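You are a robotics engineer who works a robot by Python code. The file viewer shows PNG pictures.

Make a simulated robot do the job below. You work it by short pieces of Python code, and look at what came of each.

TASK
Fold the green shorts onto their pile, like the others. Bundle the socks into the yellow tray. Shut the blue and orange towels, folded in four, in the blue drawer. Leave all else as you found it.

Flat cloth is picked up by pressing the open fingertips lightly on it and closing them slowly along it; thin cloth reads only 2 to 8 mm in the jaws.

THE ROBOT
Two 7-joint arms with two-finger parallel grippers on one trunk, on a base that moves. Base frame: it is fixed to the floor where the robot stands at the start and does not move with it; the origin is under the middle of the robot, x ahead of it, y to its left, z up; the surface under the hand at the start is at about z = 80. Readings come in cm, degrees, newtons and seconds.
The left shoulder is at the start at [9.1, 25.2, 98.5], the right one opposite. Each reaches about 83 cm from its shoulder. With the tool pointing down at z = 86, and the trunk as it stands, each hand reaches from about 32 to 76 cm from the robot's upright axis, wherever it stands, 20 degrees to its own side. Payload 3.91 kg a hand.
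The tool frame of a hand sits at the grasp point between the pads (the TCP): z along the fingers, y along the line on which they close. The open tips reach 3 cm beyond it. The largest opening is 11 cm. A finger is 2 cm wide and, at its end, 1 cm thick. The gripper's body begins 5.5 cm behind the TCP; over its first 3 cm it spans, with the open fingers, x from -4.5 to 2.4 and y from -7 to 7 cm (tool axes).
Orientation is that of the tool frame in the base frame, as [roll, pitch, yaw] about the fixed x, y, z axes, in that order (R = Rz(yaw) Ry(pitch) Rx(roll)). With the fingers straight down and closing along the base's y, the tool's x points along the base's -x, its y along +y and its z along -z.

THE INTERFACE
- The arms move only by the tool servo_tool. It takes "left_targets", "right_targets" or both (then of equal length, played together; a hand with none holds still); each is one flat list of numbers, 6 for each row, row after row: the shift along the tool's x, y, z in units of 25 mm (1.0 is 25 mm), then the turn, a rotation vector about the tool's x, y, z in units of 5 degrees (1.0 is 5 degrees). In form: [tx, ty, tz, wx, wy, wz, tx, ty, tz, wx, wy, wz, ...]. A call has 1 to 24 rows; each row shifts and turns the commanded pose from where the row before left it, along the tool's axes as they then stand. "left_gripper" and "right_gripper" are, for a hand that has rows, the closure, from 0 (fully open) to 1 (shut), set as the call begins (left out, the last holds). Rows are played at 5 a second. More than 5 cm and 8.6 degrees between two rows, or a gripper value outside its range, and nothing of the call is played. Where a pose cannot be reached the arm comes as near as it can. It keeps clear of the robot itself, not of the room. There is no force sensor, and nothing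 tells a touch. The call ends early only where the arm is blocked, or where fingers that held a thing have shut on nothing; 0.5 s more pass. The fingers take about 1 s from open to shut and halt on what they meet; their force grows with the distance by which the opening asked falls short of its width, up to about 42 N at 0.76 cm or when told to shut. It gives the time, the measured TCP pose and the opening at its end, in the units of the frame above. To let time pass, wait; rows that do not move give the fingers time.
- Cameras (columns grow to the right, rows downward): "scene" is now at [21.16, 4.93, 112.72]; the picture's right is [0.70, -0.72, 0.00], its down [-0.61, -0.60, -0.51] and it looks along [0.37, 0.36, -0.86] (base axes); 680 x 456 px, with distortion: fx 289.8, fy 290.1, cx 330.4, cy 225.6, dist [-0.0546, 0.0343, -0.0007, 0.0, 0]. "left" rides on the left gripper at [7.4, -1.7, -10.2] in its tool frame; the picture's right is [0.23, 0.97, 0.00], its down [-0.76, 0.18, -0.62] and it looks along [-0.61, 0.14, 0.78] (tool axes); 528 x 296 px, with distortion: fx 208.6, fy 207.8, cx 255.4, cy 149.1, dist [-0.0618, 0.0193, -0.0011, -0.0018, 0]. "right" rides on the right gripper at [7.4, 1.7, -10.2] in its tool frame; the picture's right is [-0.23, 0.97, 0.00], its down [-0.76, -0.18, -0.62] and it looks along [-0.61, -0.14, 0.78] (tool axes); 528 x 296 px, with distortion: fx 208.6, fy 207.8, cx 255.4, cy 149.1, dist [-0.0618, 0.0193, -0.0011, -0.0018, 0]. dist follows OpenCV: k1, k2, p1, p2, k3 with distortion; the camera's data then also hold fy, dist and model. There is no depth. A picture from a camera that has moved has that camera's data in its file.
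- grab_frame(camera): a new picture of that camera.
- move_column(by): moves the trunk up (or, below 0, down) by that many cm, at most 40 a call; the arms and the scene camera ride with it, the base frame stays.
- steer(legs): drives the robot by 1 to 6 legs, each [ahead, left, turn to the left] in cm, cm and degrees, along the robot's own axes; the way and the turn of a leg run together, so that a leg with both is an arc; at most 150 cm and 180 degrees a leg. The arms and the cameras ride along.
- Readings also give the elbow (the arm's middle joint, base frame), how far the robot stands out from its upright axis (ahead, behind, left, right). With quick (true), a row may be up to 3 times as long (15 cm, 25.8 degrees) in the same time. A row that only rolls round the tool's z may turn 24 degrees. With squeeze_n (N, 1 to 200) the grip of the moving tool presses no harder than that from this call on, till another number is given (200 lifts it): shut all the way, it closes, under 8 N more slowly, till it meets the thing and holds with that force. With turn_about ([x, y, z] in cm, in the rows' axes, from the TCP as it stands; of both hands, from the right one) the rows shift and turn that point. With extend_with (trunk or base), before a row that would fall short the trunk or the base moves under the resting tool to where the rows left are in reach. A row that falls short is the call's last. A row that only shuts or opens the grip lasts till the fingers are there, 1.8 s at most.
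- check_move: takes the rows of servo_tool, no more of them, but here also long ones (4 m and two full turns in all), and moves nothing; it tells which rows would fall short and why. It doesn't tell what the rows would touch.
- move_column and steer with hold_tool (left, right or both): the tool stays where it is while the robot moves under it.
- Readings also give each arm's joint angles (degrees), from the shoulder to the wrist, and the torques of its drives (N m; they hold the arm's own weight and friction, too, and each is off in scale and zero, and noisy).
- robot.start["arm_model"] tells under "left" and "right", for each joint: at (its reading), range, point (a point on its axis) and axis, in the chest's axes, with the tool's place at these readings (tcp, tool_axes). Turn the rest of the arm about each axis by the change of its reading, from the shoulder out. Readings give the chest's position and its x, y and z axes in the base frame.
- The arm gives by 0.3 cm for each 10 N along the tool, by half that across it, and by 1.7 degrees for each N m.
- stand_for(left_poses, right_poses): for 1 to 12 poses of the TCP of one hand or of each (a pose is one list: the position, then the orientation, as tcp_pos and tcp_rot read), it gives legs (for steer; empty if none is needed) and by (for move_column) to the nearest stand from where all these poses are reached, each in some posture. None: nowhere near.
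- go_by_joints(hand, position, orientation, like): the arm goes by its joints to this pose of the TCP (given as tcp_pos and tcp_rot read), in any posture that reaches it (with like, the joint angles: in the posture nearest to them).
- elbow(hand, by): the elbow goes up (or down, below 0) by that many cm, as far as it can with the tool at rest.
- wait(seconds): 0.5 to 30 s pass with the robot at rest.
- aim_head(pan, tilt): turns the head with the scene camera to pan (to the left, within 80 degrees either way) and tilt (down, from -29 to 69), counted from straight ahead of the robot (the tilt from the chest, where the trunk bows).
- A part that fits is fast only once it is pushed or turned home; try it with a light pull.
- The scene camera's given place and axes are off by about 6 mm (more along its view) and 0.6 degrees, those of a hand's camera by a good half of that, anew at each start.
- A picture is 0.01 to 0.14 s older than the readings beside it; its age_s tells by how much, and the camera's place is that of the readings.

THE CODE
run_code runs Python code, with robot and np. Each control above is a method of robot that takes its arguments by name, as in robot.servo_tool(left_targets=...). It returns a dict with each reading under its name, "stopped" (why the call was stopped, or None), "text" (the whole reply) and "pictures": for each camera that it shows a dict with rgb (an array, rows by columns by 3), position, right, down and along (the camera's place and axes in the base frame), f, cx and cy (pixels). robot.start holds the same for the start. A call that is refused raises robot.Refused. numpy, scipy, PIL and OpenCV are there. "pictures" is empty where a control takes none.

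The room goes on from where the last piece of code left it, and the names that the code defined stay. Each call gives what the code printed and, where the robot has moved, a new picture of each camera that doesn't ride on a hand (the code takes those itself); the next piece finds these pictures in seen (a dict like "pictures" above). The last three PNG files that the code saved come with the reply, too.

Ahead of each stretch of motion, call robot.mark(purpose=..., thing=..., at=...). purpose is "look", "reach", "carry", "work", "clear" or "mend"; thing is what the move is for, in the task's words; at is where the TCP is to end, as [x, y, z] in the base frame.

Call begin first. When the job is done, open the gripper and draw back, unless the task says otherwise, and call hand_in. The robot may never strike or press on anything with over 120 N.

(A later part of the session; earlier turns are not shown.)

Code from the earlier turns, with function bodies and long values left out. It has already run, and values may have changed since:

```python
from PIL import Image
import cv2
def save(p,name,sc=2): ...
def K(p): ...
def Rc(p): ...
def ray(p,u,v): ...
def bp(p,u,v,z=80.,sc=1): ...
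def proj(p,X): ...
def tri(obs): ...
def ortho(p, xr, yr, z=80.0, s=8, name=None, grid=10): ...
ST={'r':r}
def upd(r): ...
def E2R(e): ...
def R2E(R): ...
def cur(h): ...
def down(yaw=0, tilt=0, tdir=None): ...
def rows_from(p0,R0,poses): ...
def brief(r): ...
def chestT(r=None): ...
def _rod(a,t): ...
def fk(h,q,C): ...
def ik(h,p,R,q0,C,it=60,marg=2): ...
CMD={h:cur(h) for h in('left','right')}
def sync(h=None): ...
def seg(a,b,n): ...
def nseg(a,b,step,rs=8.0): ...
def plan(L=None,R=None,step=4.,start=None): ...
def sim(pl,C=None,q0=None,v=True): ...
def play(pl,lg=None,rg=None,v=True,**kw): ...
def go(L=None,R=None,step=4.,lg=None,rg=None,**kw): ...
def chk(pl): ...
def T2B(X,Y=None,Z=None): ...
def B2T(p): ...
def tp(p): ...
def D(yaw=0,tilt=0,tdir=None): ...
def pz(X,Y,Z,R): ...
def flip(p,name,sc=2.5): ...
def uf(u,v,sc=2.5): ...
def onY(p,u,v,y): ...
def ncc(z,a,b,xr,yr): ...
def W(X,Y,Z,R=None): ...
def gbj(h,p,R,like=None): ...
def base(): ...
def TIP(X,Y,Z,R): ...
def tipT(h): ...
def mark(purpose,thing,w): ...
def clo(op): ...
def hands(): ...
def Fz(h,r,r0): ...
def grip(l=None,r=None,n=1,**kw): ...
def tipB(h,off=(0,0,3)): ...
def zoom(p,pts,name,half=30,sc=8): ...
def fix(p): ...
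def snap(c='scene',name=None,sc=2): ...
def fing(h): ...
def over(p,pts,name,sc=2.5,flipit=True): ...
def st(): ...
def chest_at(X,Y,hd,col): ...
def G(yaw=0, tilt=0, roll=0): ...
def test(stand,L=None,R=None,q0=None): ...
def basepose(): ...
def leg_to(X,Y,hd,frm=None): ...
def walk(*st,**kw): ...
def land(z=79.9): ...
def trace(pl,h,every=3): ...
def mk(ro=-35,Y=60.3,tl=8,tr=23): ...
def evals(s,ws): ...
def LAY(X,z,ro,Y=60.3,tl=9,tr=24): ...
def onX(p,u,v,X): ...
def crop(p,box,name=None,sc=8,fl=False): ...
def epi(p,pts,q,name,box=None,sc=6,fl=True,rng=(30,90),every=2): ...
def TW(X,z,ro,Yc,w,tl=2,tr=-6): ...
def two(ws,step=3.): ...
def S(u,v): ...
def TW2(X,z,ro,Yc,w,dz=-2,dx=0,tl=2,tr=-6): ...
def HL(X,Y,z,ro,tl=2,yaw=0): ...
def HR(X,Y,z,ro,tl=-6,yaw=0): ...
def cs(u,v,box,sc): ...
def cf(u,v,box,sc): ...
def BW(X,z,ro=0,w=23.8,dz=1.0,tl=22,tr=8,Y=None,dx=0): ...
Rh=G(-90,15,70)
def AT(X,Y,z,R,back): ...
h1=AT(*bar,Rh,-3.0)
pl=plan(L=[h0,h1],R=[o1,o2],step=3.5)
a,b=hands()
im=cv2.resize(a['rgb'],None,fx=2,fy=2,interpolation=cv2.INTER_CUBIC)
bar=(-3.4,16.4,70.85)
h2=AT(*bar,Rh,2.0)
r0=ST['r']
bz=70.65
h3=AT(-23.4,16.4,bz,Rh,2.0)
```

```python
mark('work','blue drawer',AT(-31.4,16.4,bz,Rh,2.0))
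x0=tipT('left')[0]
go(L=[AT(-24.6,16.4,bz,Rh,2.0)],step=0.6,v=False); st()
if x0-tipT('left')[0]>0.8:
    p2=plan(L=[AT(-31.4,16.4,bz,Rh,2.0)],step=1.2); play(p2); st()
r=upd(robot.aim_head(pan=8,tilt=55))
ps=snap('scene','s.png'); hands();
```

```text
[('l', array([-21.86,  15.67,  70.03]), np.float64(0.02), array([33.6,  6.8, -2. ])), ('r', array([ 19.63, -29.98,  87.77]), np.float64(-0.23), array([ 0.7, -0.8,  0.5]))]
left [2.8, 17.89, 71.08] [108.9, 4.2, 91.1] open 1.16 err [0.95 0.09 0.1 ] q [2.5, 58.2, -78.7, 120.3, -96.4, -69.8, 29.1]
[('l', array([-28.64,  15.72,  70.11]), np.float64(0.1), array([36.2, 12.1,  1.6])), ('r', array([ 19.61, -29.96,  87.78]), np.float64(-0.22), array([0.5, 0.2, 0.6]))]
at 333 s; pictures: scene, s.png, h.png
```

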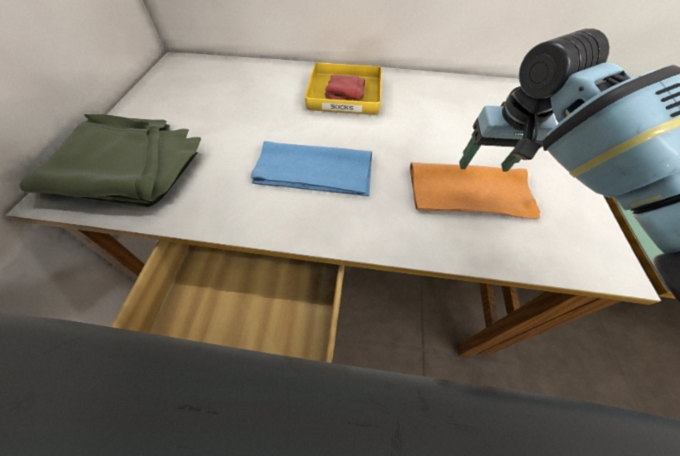

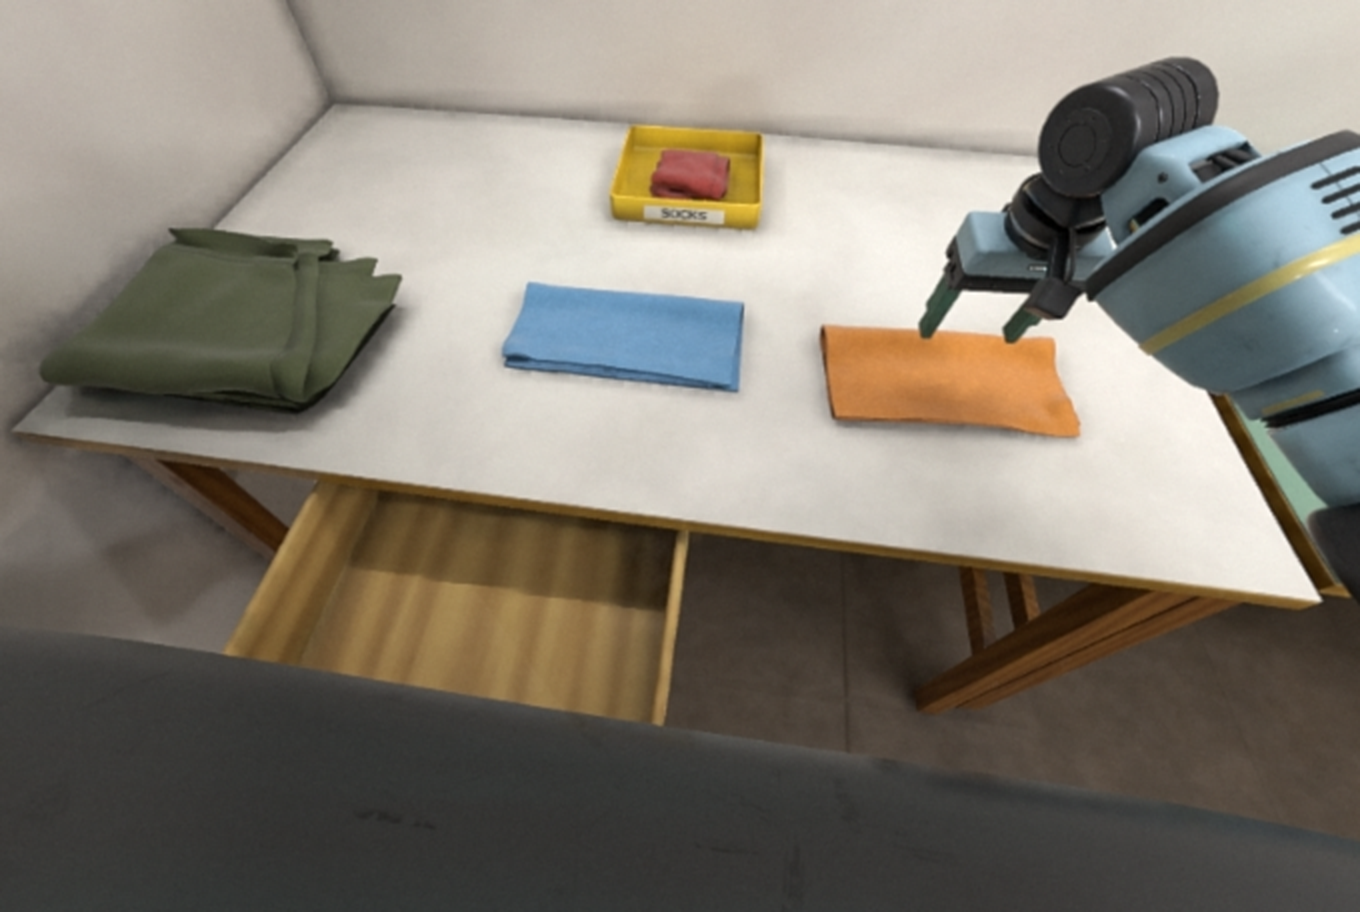

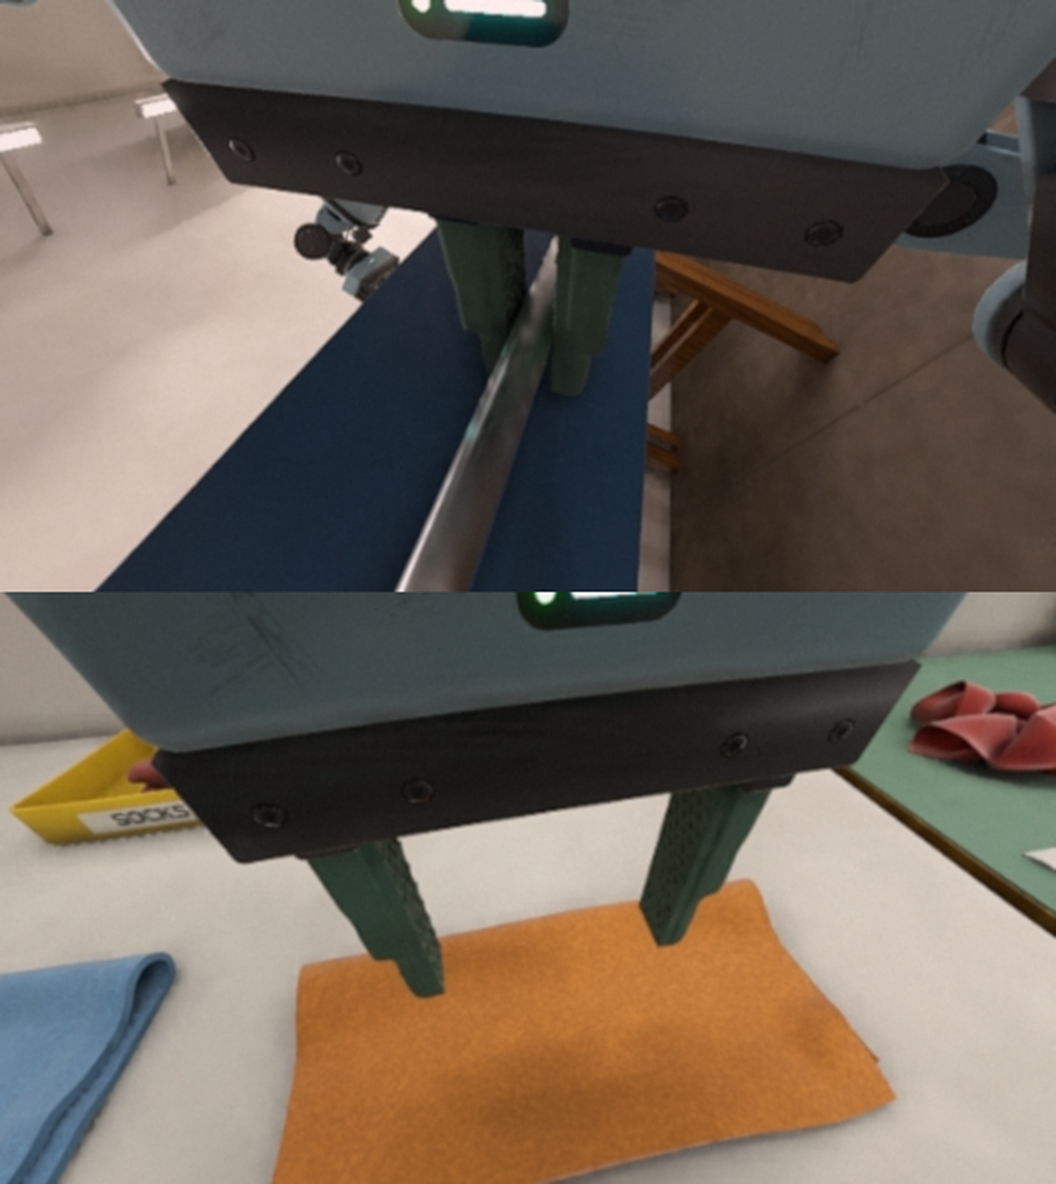

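```python
for nm,uv,z in [('right wall top',(682,535),76.),('right wall top',(658,720),76.),('left top',(322,485),76.),('left top',(232,650),76.),('floor left',(376,497),66.),('floor left',(301,663),66.),('floor right',(674,540),66.),('shadow',(500,587),66.)]:
    print(nm,B2T(bp(ps,*S(*uv),z)))
pR=snap('right')
ortho(tp(pR),(8,36),(-48,-12),80.3,20,'a.png',5); ortho(tp(ps),(8,36),(-48,24),80.3,14,'o.png',5);
print(tipT('right'))
```

```text
right wall top [-0.17 -2.88 76.  ]
right wall top [-17.62  -2.86  76.  ]
left top [ 0.33 36.05 76.  ]
left top [-17.3   36.19  76.  ]
floor left [ 4.66 36.01 66.  ]
floor left [-15.84  35.77  66.  ]
floor right [ 3.99 -1.77 66.  ]
shadow [-4.56 17.09 66.  ]
[ 19.62 -29.97  87.78]
at 333 s; pictures: a.png, o.png
```

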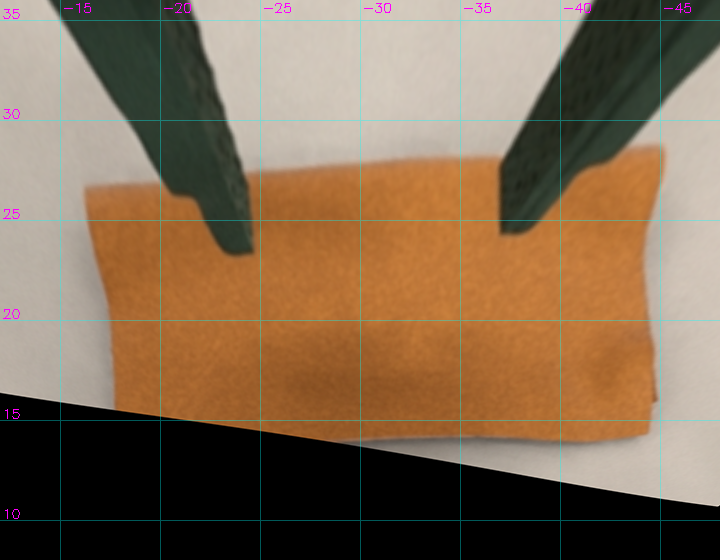

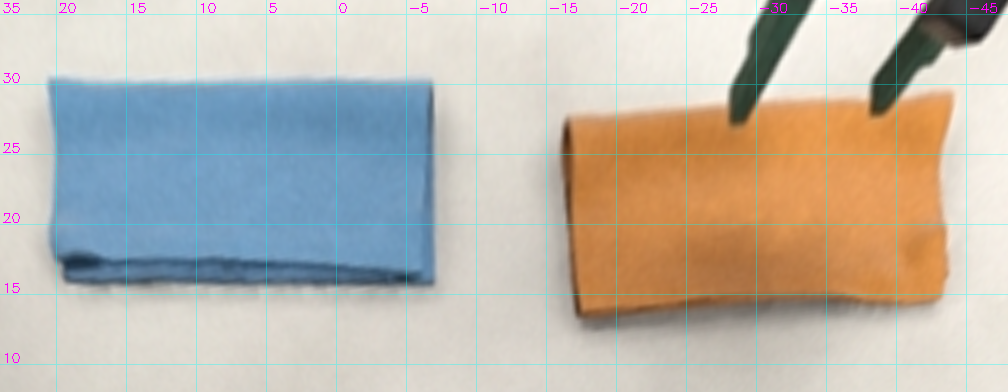

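```python
l1=AT(-30.5,16.4,70.7,Rh,-3.2)
lw=[TIP(-32,19,81,G(-85,12,55)),TIP(-20,18,88,G(-65,10,38)),TIP(0,13,91,G(-32,10,18)),TIP(21.5,6.7,87.5,G(0,8,0))]
pl=plan(L=[l1]+lw,step=4.); chk(pl); trace(pl,'left',2); print(len(pl['left']))
```

```text
left hand would fall short: row 5, 6, 7, 8, 9, 10, 11, 12, 13, 14, 15, 16, 17, 18, 19, 20, 21 (row 5: joint 4 at its end (1 is at the shoulder); short by 2.0 cm and 3.0 degrees; another posture of the arm reaches the last pose; with extend_with the robot looks for a place from which the rows are in reach)
0 0.0 [  -0.   60.  -81.  120. -100.  -73.   31.] elb [-47.  47.  96.] wr [-51.  22.  78.]
2 0.0 [ -5.  65. -82. 131. -97. -76.  27.] elb [-47.  49.  99.] wr [-52.  23.  84.]
4 2.1 [ -2.  71. -90. 142. -94. -83.  23.] elb [-46.  50. 101.] wr [-52.  22.  90.]
6 6.7 [  34.   56. -119.  142.  -81. -106.   21.] elb [-38.  46.  92.] wr [-48.  17.  88.]
8 9.5 [  12.    9.  -58.  142.  -69. -113.  -38.] elb [-46.  23.  80.] wr [-30.   1.  96.]
10 6.4 [  22.  -21.  -27.  142.  -58. -113.  -68.] elb [-39.   7.  82.] wr [-18.   6. 105.]
12 2.8 [  29.  -21.  -18.  142.  -46. -113.  -61.] elb [-35.   7.  82.] wr [-16.   9. 106.]
14 2.7 [  40.  -21.  -13.  132.  -40. -113.  -48.] elb [-29.   7.  83.] wr [-10.   9. 107.]
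16 2.5 [  53.  -21.   -6.  112.  -32. -113.  -31.] elb [-23.   8.  86.] wr [ -0.   8. 108.]
18 1.6 [  69.  -21.    2.   87.  -26. -113.  -14.] elb [-16.   8.  92.] wr [ 10.   7. 109.]
20 0.0 [  86.  -20.   11.   58.  -23. -107.    2.] elb [-11.   9.  99.] wr [ 18.   7. 109.]
21
at 333 s; pictures: scene
```

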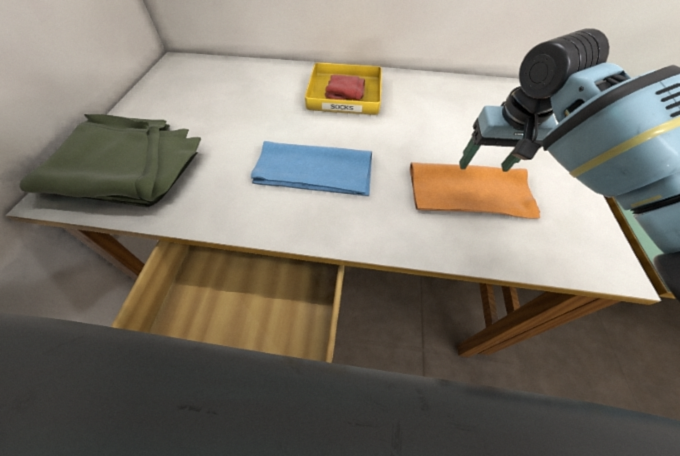

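```python
lw=[TIP(-33,24,83.5,G(-90,33,74)),TIP(-19,25,85,G(-88,36,64)),TIP(-4,19,87,G(-65,28,42)),TIP(10,12,88.5,G(-32,16,18)),TIP(21.5,6.7,87.5,G(0,8,0))]
pl=plan(L=[l1]+lw,step=4.); chk(pl); trace(pl,'left',2); print(len(pl['left']))
```

```text
left hand would fall short: row 10, 11, 12, 13, 14, 15, 16, 17, 18, 19, 20, 21, 22, 23, 24 (row 10: joint 4 at its end (1 is at the shoulder); short by 1.7 cm and 4.0 degrees; another posture of the arm reaches the last pose; with extend_with the robot looks for a place from which the rows are in reach)
0 0.0 [  -0.   60.  -81.  120. -100.  -73.   31.] elb [-47.  47.  96.] wr [-51.  22.  78.]
2 0.0 [  -3.   69.  -83.  125. -106.  -75.   35.] elb [-46.  50. 100.] wr [-53.  26.  81.]
4 0.0 [  -3.   84.  -85.  131. -116.  -75.   45.] elb [-42.  53. 107.] wr [-52.  33.  86.]
6 0.0 [  -0.   97.  -82.  136. -117.  -71.   55.] elb [-38.  53. 114.] wr [-47.  36.  90.]
8 0.0 [   6.  105.  -73.  141. -106.  -60.   65.] elb [-36.  53. 118.] wr [-39.  37.  92.]
10 1.3 [ 18. 104. -67. 142. -92. -45.  71.] elb [-37.  53. 118.] wr [-32.  36.  93.]
12 3.5 [ 44.  94. -71. 142. -50. -29.  49.] elb [-38.  53. 113.] wr [-25.  33.  94.]
14 3.8 [ 83.  77. -85. 142.  19. -52.   9.] elb [-30.  52. 107.] wr [-16.  25. 100.]
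16 0.0 [ 95.  61. -87. 142.  30. -79.  24.] elb [-21.  48. 106.] wr [-14.  18. 104.]
18 0.0 [ 99.  49. -82. 128.  45. -88.  30.] elb [-16.  43. 106.] wr [ -6.  13. 106.]
20 0.0 [102.  37. -79. 110.  55. -94.  35.] elb [-11.  38. 106.] wr [  1.  10. 109.]
22 0.0 [102.  29. -75.  92.  60. -93.  39.] elb [ -9.  33. 106.] wr [  8.   8. 109.]
24 0.0 [103.  19. -72.  71.  64. -92.  41.] elb [ -7.  28. 106.] wr [ 15.   7. 109.]
25 0.0 [105.  13. -71.  58.  65. -91.  41.] elb [ -6.  25. 107.] wr [ 18.   7. 109.]
26
at 333 s; pictures: scene
```

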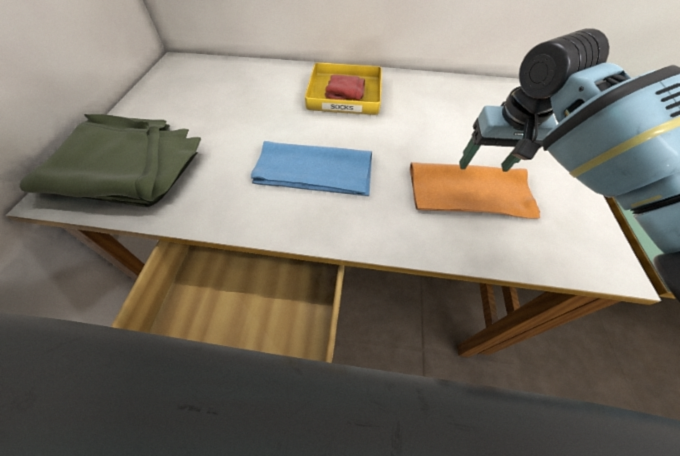

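```python
def hull(h,p,R):
    s=-1 if h=='left' else 1
    pts=[[x,y,z] for x in(-4.5,2.4) for y in(-7,0,7) for z in(-5.5,-8.5,-11)]+[[7.4+a,s*1.7+b,-10.2+c] for a in(-2,2) for b in(-2,2) for c in(-2,2)]+[[x,y,3] for x in(-1,1) for y in(-1.5,1.5)]
    pts+=[[5*np.cos(a),5*np.sin(a),z] for a in np.arange(0,6.2,.785) for z in(-16,-22)]
    return np.array([B2T(p+R.apply(k)) for k in pts])
def boxd(P,lo,hi): return np.linalg.norm(np.maximum(0,np.maximum(np.array(lo)-P,P-np.array(hi))),axis=1).min()
OB={'table':((0,-60,77),(73,69,79.7)),'pile':((4,34,79),(31,66,87.5)),'front':((-26.8,-5,64.5),(-24.8,38,77)),'bar':((-31.2,8,70),(-26,25,71.4)),'wl':((-25,35.5,65),(0,37,76)),'wr':((-25,-3.5,65),(0,-2.2,76)),'floor':((-25,-3,64),(10,36,66))}
def clear(pl,h):
    out={k:(99,0) for k in OB}
    for i,(p,R) in enumerate(pl[h]):
        P=hull(h,p,R)
        for k,(lo,hi) in OB.items():
            d=boxd(P,lo,hi)
            if d<out[k][0]: out[k]=(round(float(d),1),i)
    print(h,out)
lw=[TIP(-33,24,83.5,G(-90,33,74)),TIP(-12,26,84.5,G(-90,36,74)),TIP(5,22,86.5,G(-75,30,57)),TIP(15,13,87.5,G(-38,16,25)),TIP(21.5,6.7,87.5,G(0,8,0))]
pl=plan(L=[l1]+lw,step=4.); chk(pl); trace(pl,'left',2); print(len(pl['left'])); clear(pl,'left')
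```

```text
every row is in reach
0 0.0 [  -0.   60.  -81.  120. -100.  -73.   31.] elb [-47.  47.  96.] wr [-51.  22.  78.]
2 0.0 [  -3.   69.  -83.  125. -106.  -75.   35.] elb [-46.  50. 100.] wr [-53.  26.  81.]
4 0.0 [  -3.   84.  -85.  131. -116.  -75.   45.] elb [-42.  53. 107.] wr [-52.  33.  86.]
6 0.0 [   0.   95.  -82.  134. -118.  -73.   54.] elb [-38.  53. 113.] wr [-47.  36.  89.]
8 0.0 [   7.  100.  -74.  136. -111.  -64.   62.] elb [-37.  53. 115.] wr [-40.  37.  89.]
10 0.0 [  13.  101.  -65.  134. -106.  -54.   71.] elb [-37.  53. 116.] wr [-33.  38.  89.]
12 0.0 [ 20.  98. -55. 134. -91. -40.  69.] elb [-37.  53. 115.] wr [-26.  37.  91.]
14 0.0 [ 27.  88. -44. 136. -43. -28.  35.] elb [-37.  53. 110.] wr [-20.  33.  94.]
16 0.0 [ 45.  74. -45. 133.   6. -38.  -7.] elb [-33.  51. 103.] wr [-13.  28.  97.]
18 0.0 [ 56.  61. -47. 131.  18. -61. -10.] elb [-28.  48.  98.] wr [-10.  23. 100.]
20 0.0 [ 64.  47. -48. 125.  22. -80.  -7.] elb [-23.  43.  95.] wr [ -6.  18. 102.]
22 0.0 [ 72.  35. -48. 115.  25. -95.  -2.] elb [-17.  37.  94.] wr [ -1.  14. 105.]
24 0.0 [  78.   24.  -47.  102.   27. -105.    4.] elb [-13.  32.  95.] wr [  5.  10. 107.]
26 0.0 [  81.   16.  -43.   89.   28. -108.   12.] elb [-11.  27.  95.] wr [  9.   8. 108.]
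28 0.0 [  85.    9.  -39.   75.   29. -108.   20.] elb [-10.  23.  97.] wr [ 14.   7. 109.]
30 0.0 [  90.    2.  -34.   58.   29. -105.   28.] elb [ -8.  20. 100.] wr [ 18.   7. 109.]
31
left {'table': (4.8, 15), 'pile': (6.7, 17), 'front': (2.0, 9), 'bar': (0.8, 0), 'wl': (4.0, 10), 'wr': (18.6, 21), 'floor': (7.6, 0)}
at 333 s; pictures: scene
```

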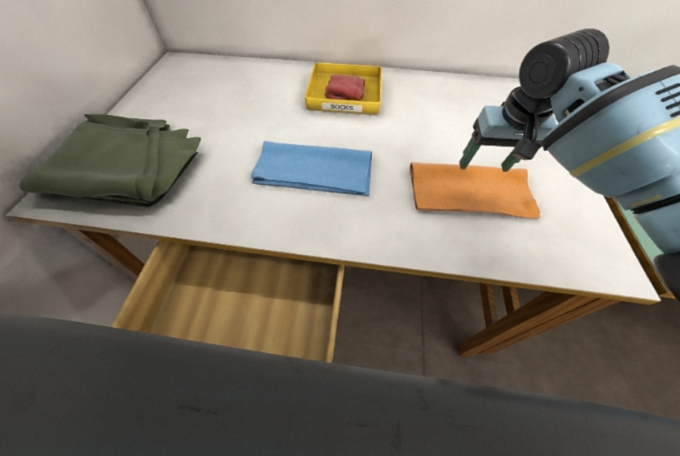

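```python
mark('clear','blue drawer',l1)
grip(l=clo(4.2))
lw[0]=TIP(-33.3,24,84,G(-90,33,74)); lw[1]=TIP(-12,26,85.2,G(-90,36,74))
play(plan(L=[l1]+lw[:2],step=4.),v=False)
mark('reach','blue towel',lw[-1])
play(plan(L=lw[2:],step=4.),lg=clo(7.5))
ps=snap('scene','s.png'); a,b=land(80.3)
ortho(tp(a),(8,36),(-12,24),80.3,20,'a.png',5); print(tipT('left'),B2T(np.array(ST['r']['left_elbow'])))
```

```text
t 333.9 open 4.16 7.51 None
left [55.89, 22.49, 90.49] [-179.8, 7.9, -164.2] open 7.48 err [-0.07  0.02  0.02] q [91.9, 4.5, -39.1, 57.7, 35.3, -103.3, 30.7]
[21.43  6.73 87.52] [ -7.78  20.75 100.9 ]
at 341 s; pictures: scene, s.png, h.png, a.png
```

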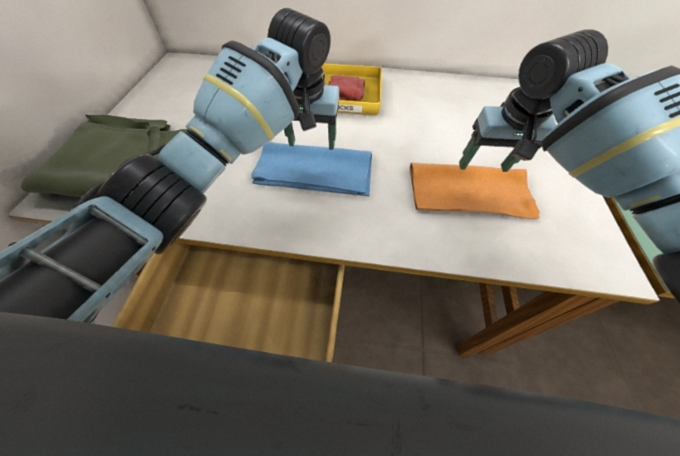

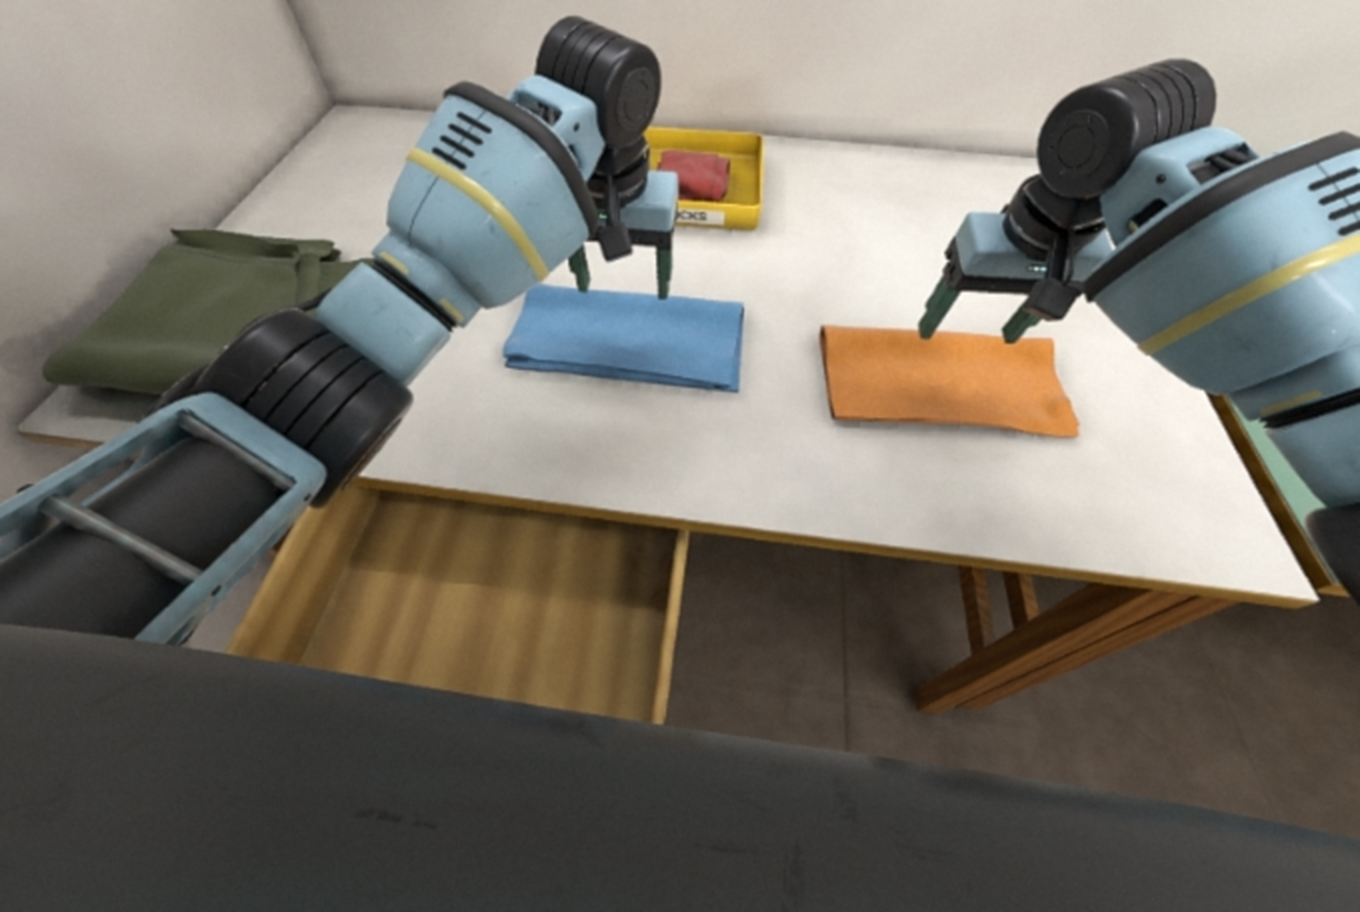

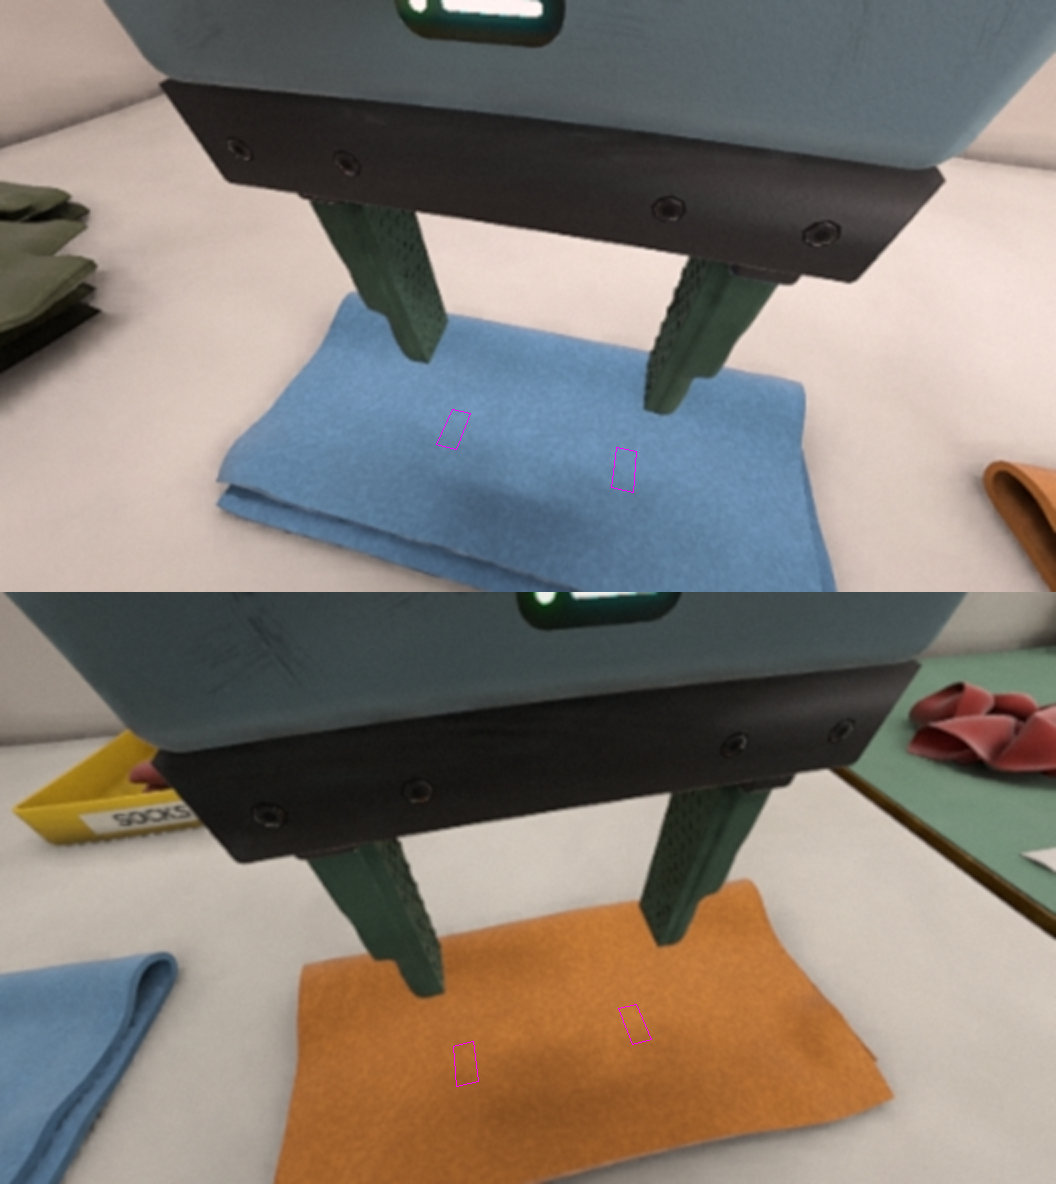

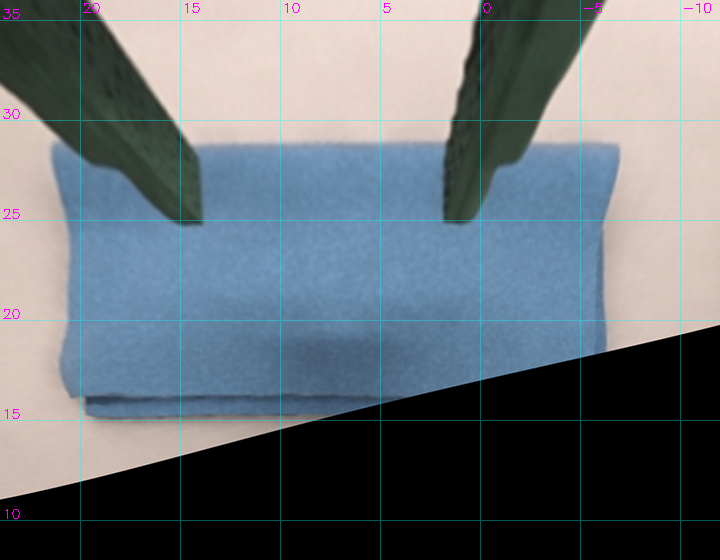

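```python
RLb=G(0,5,0); RRo=G(3,5,0)
a1=(TIP(22.3,7.0,81.8,RLb),TIP(21.0,-30.7,81.8,RRo)); a2=(TIP(22.3,7.0,80.05,RLb),TIP(21.0,-30.7,80.05,RRo))
mark('reach','blue and orange towels',a2[0])
r0=ST['r']
play(plan(L=[a1[0],a2[0]],R=[a1[1],a2[1]],step=[2.5,0.7])); st()
hands();
```

```text
left [56.76, 23.02, 83.21] [-179.6, 5.3, -164.3] open 7.48 err [-0.04  0.    0.17] q [90.3, 1.5, -39.9, 43.9, 34.0, -93.3, 25.7]
right [65.62, -13.56, 83.38] [180.0, 5.4, -161.5] open 7.51 err [-0.01  0.11  0.34] q [91.0, 22.7, -53.7, 56.8, 54.0, -91.0, 21.0]
[('l', array([22.27,  6.99, 80.22]), np.float64(0.17), array([1.4, 1.2, 2.7])), ('r', array([ 21.04, -30.59,  80.39]), np.float64(0.34), array([ 0.6, -1.5,  8. ]))]
at 343 s; pictures: scene, h.png
```

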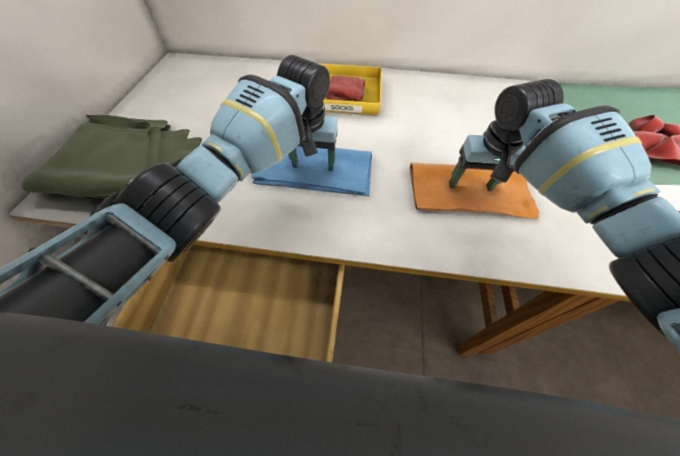

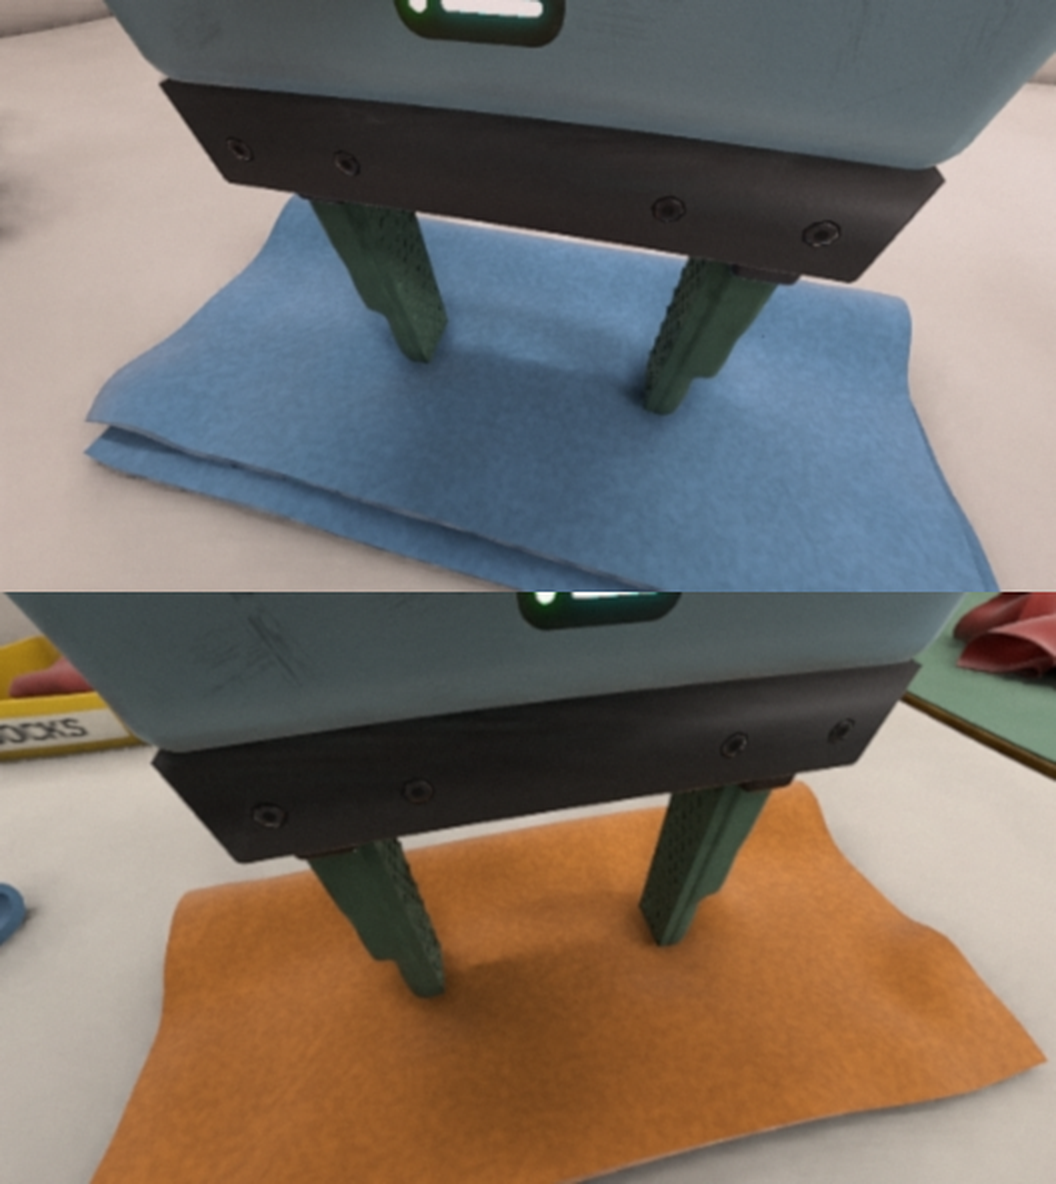

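```python
mark('work','blue and orange towels',a2[0])
go(L=[TIP(22.3,7.0,79.85,RLb)],v=False)
grip(clo(5.5),clo(5.5),squeeze_n=20); grip(clo(3.5),clo(3.5)); st()
hands(); ps=snap('scene'); crop(ps,(230,120,560,230),'a.png',4);
```

```text
t 345.0 open 5.32 5.4 None
t 346.7 open 3.43 3.35 None
[('l', array([22.21,  6.99, 80.17]), np.float64(0.32), array([0.5, 1.2, 4.3])), ('r', array([ 21.05, -30.57,  80.4 ]), np.float64(0.35), array([ 3.2, -0.8,  8.5]))]
at 347 s; pictures: scene, h.png, a.png
```

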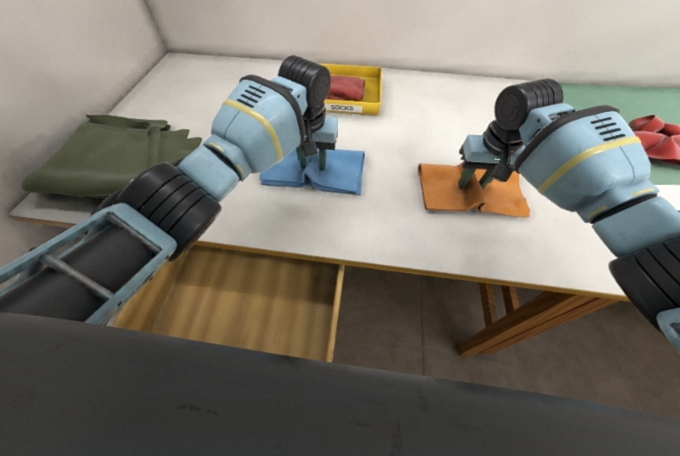

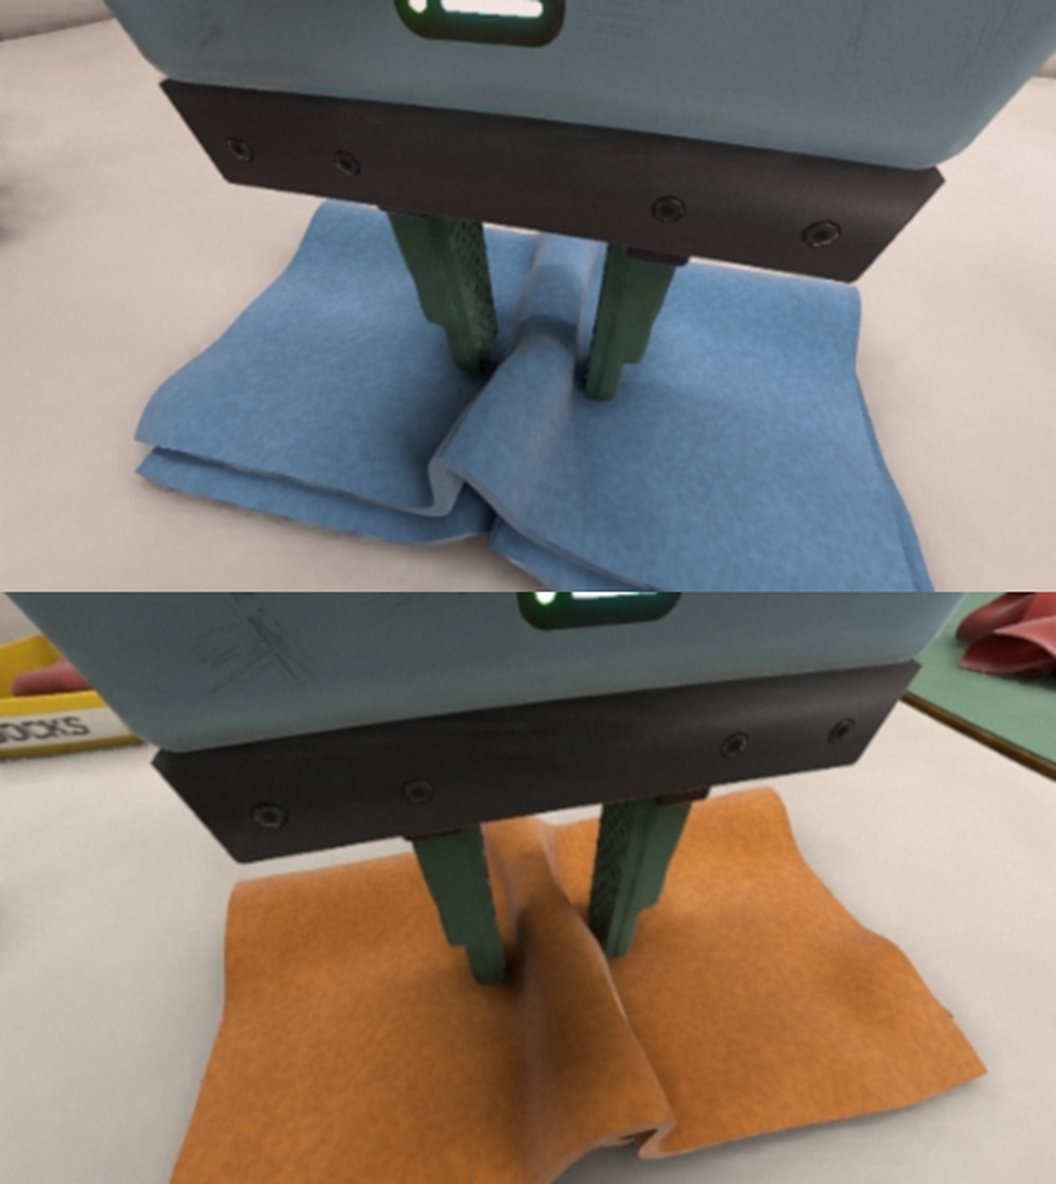

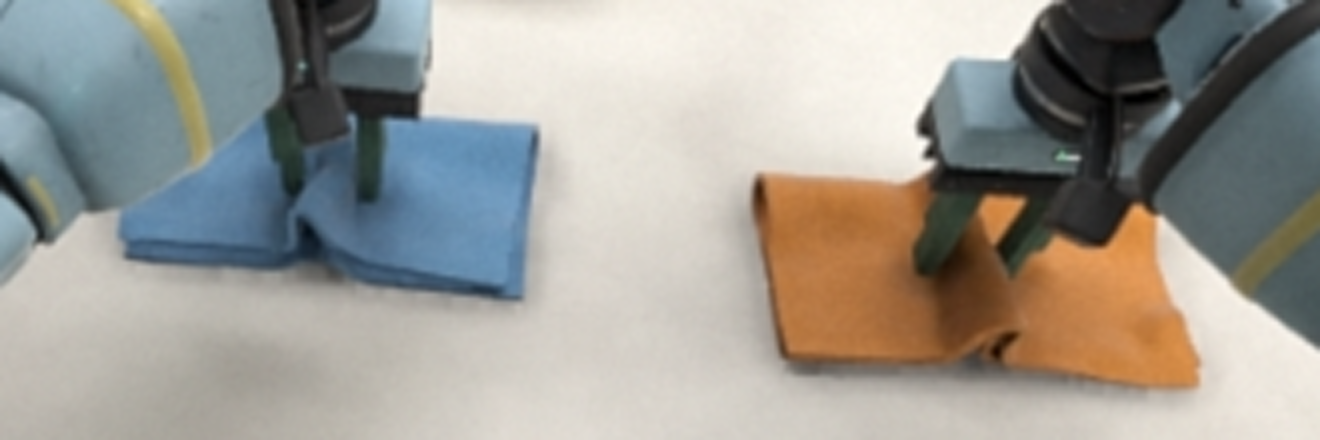

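```python
grip(1,1,squeeze_n=25)
b1=(TIP(22,7.0,85,RLb),TIP(20.7,-30.7,85,RRo)); b2=(TIP(19,7.0,95,G(0,8,0)),TIP(17,-30,95,G(2,8,0)))
mark('work','blue and orange towels',b2[0])
play(two([b1,b2],2.0))
ps=snap('scene','s.png'); hands();
```

```text
t 348.5 open 1.05 1.03 None
left [53.38, 22.2, 98.0] [-179.8, 7.7, -164.2] open 0.97 err [-0.09  0.11  0.03] q [97.4, 9.0, -42.2, 67.8, 44.9, -112.7, 37.7]
right [61.46, -14.08, 97.78] [179.9, 8.0, -162.2] open 0.97 err [ 0.02  0.03 -0.19] q [100.2, 31.8, -54.1, 79.3, 64.5, -105.7, 34.7]
at 351 s; pictures: scene, s.png, h.png
```

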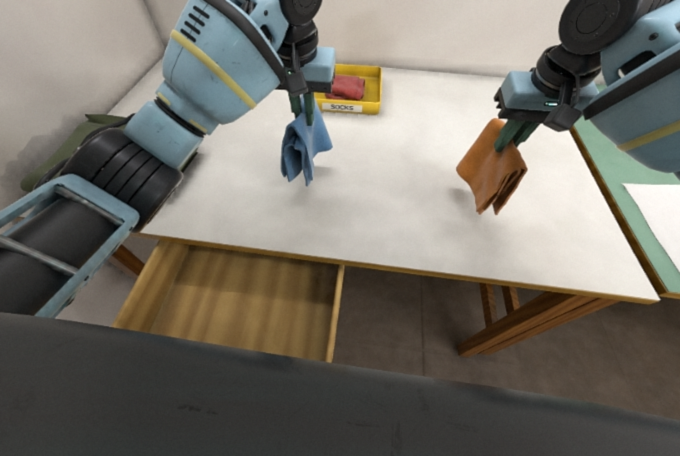

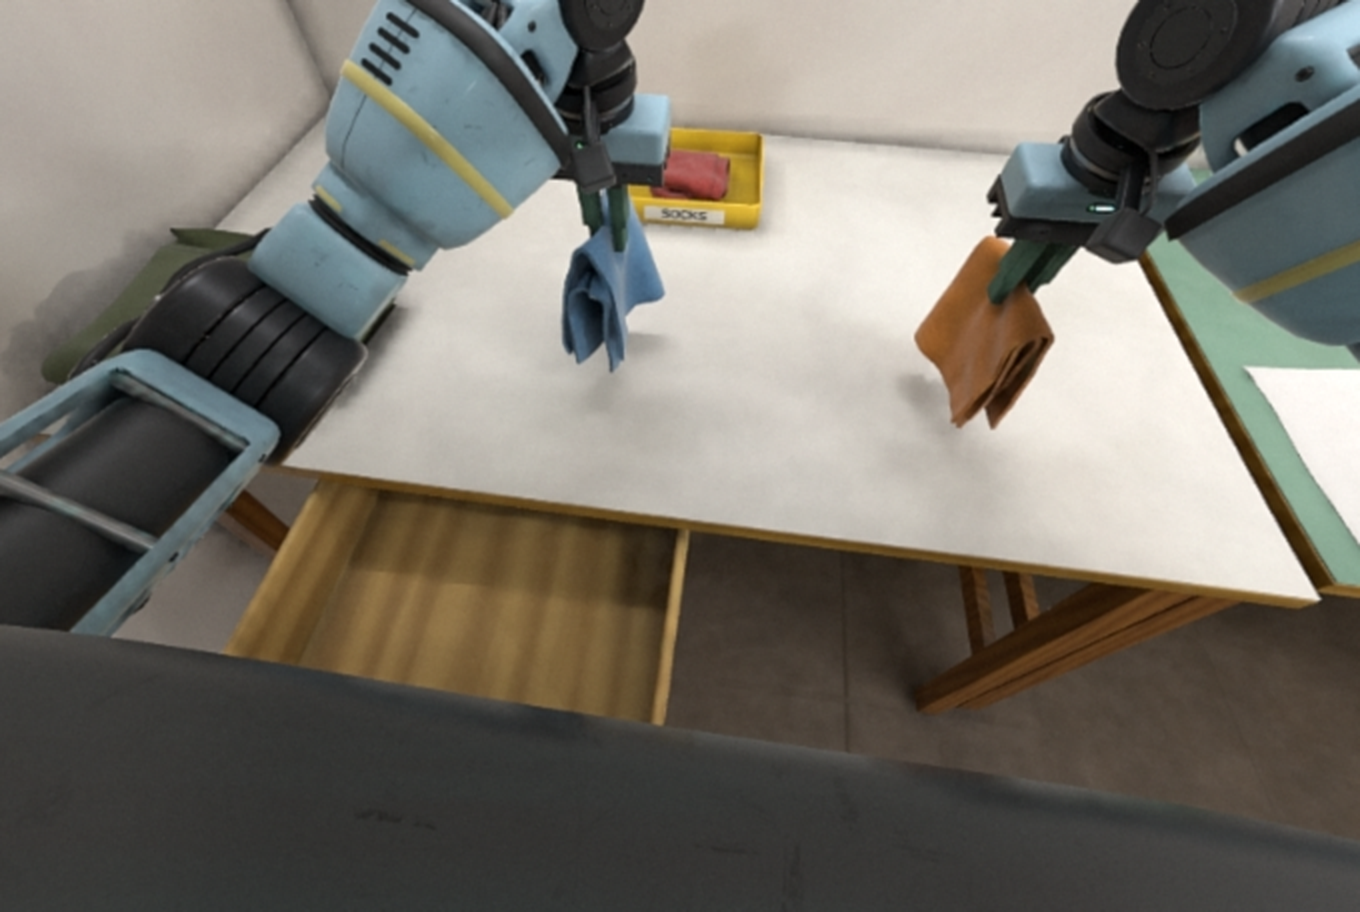

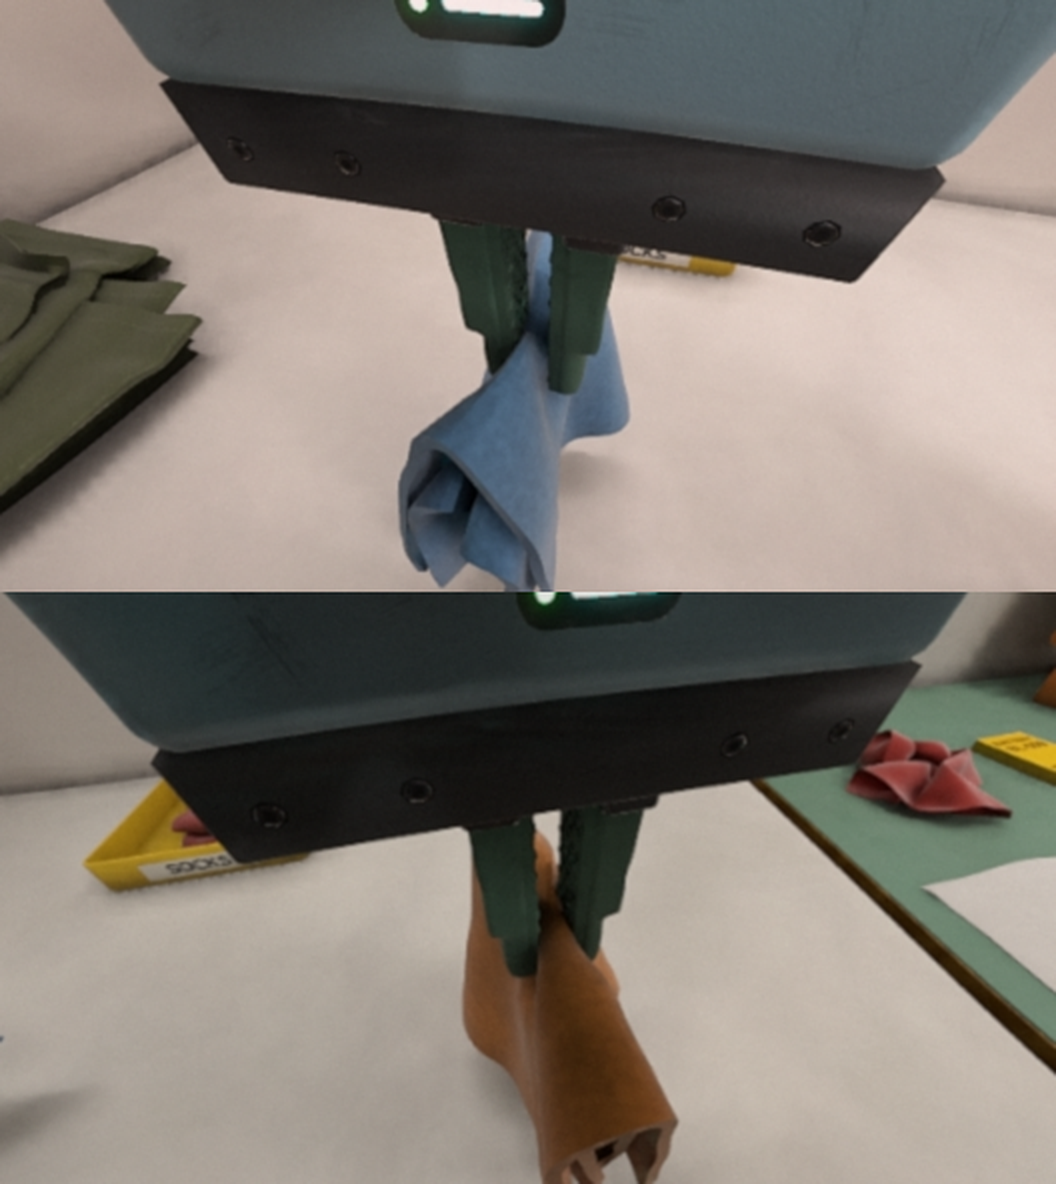

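```python
Xd=-11.5
c1=[TIP(3,1,94,G(0,10,-12)),TIP(-7,-6,91,G(0,8,-25)),TIP(Xd,-9,85.5,G(0,5,-35))]
c2=[TIP(Xd,-2,81.5,G(0,5,-44)),TIP(Xd,4,77,G(0,5,-48)),TIP(Xd,9,72.5,G(0,5,-48)),TIP(Xd,13,69.8,G(0,5,-48))]
pl=plan(L=c1+c2,step=3); chk(pl); trace(pl,'left',2); clear(pl,'left')
```

```text
every row is in reach
0 0.0 [  95.   12.  -45.   77.   50. -113.   44.] elb [ -7.  25. 103.] wr [ 13.   7. 117.]
2 0.0 [  91.   17.  -47.   93.   57. -113.   56.] elb [ -9.  27. 101.] wr [  8.   6. 116.]
4 0.0 [  87.   19.  -47.  106.   60. -113.   66.] elb [-10.  29.  98.] wr [  2.   6. 116.]
6 0.0 [  82.   19.  -47.  116.   61. -112.   74.] elb [-11.  28.  96.] wr [ -3.   5. 114.]
8 0.0 [  77.   17.  -47.  122.   59. -110.   80.] elb [-13.  28.  94.] wr [ -6.   4. 113.]
10 0.0 [  72.   16.  -49.  128.   56. -107.   84.] elb [-14.  27.  91.] wr [-10.   3. 111.]
12 0.0 [ 63.  17. -52. 131.  51. -97.  83.] elb [-18.  28.  88.] wr [-12.   3. 106.]
14 0.0 [ 54.  25. -50. 133.  50. -86.  77.] elb [-23.  32.  86.] wr [-13.   7. 101.]
16 0.0 [ 45.  36. -44. 134.  57. -72.  66.] elb [-28.  38.  87.] wr [-13.  13.  97.]
18 0.0 [ 38.  45. -40. 131.  64. -61.  55.] elb [-32.  42.  89.] wr [-13.  18.  94.]
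20 0.0 [ 33.  51. -38. 127.  71. -54.  44.] elb [-34.  45.  91.] wr [-13.  22.  90.]
22 0.0 [ 29.  54. -37. 121.  78. -49.  34.] elb [-36.  46.  92.] wr [-13.  25.  87.]
24 0.0 [ 26.  57. -35. 115.  87. -46.  21.] elb [-37.  47.  93.] wr [-13.  29.  84.]
left {'table': (7.8, 23), 'pile': (12.9, 24), 'front': (3.0, 24), 'bar': (6.6, 24), 'wl': (5.8, 24), 'wr': (4.3, 17), 'floor': (2.6, 24)}
at 353 s; pictures: scene
```

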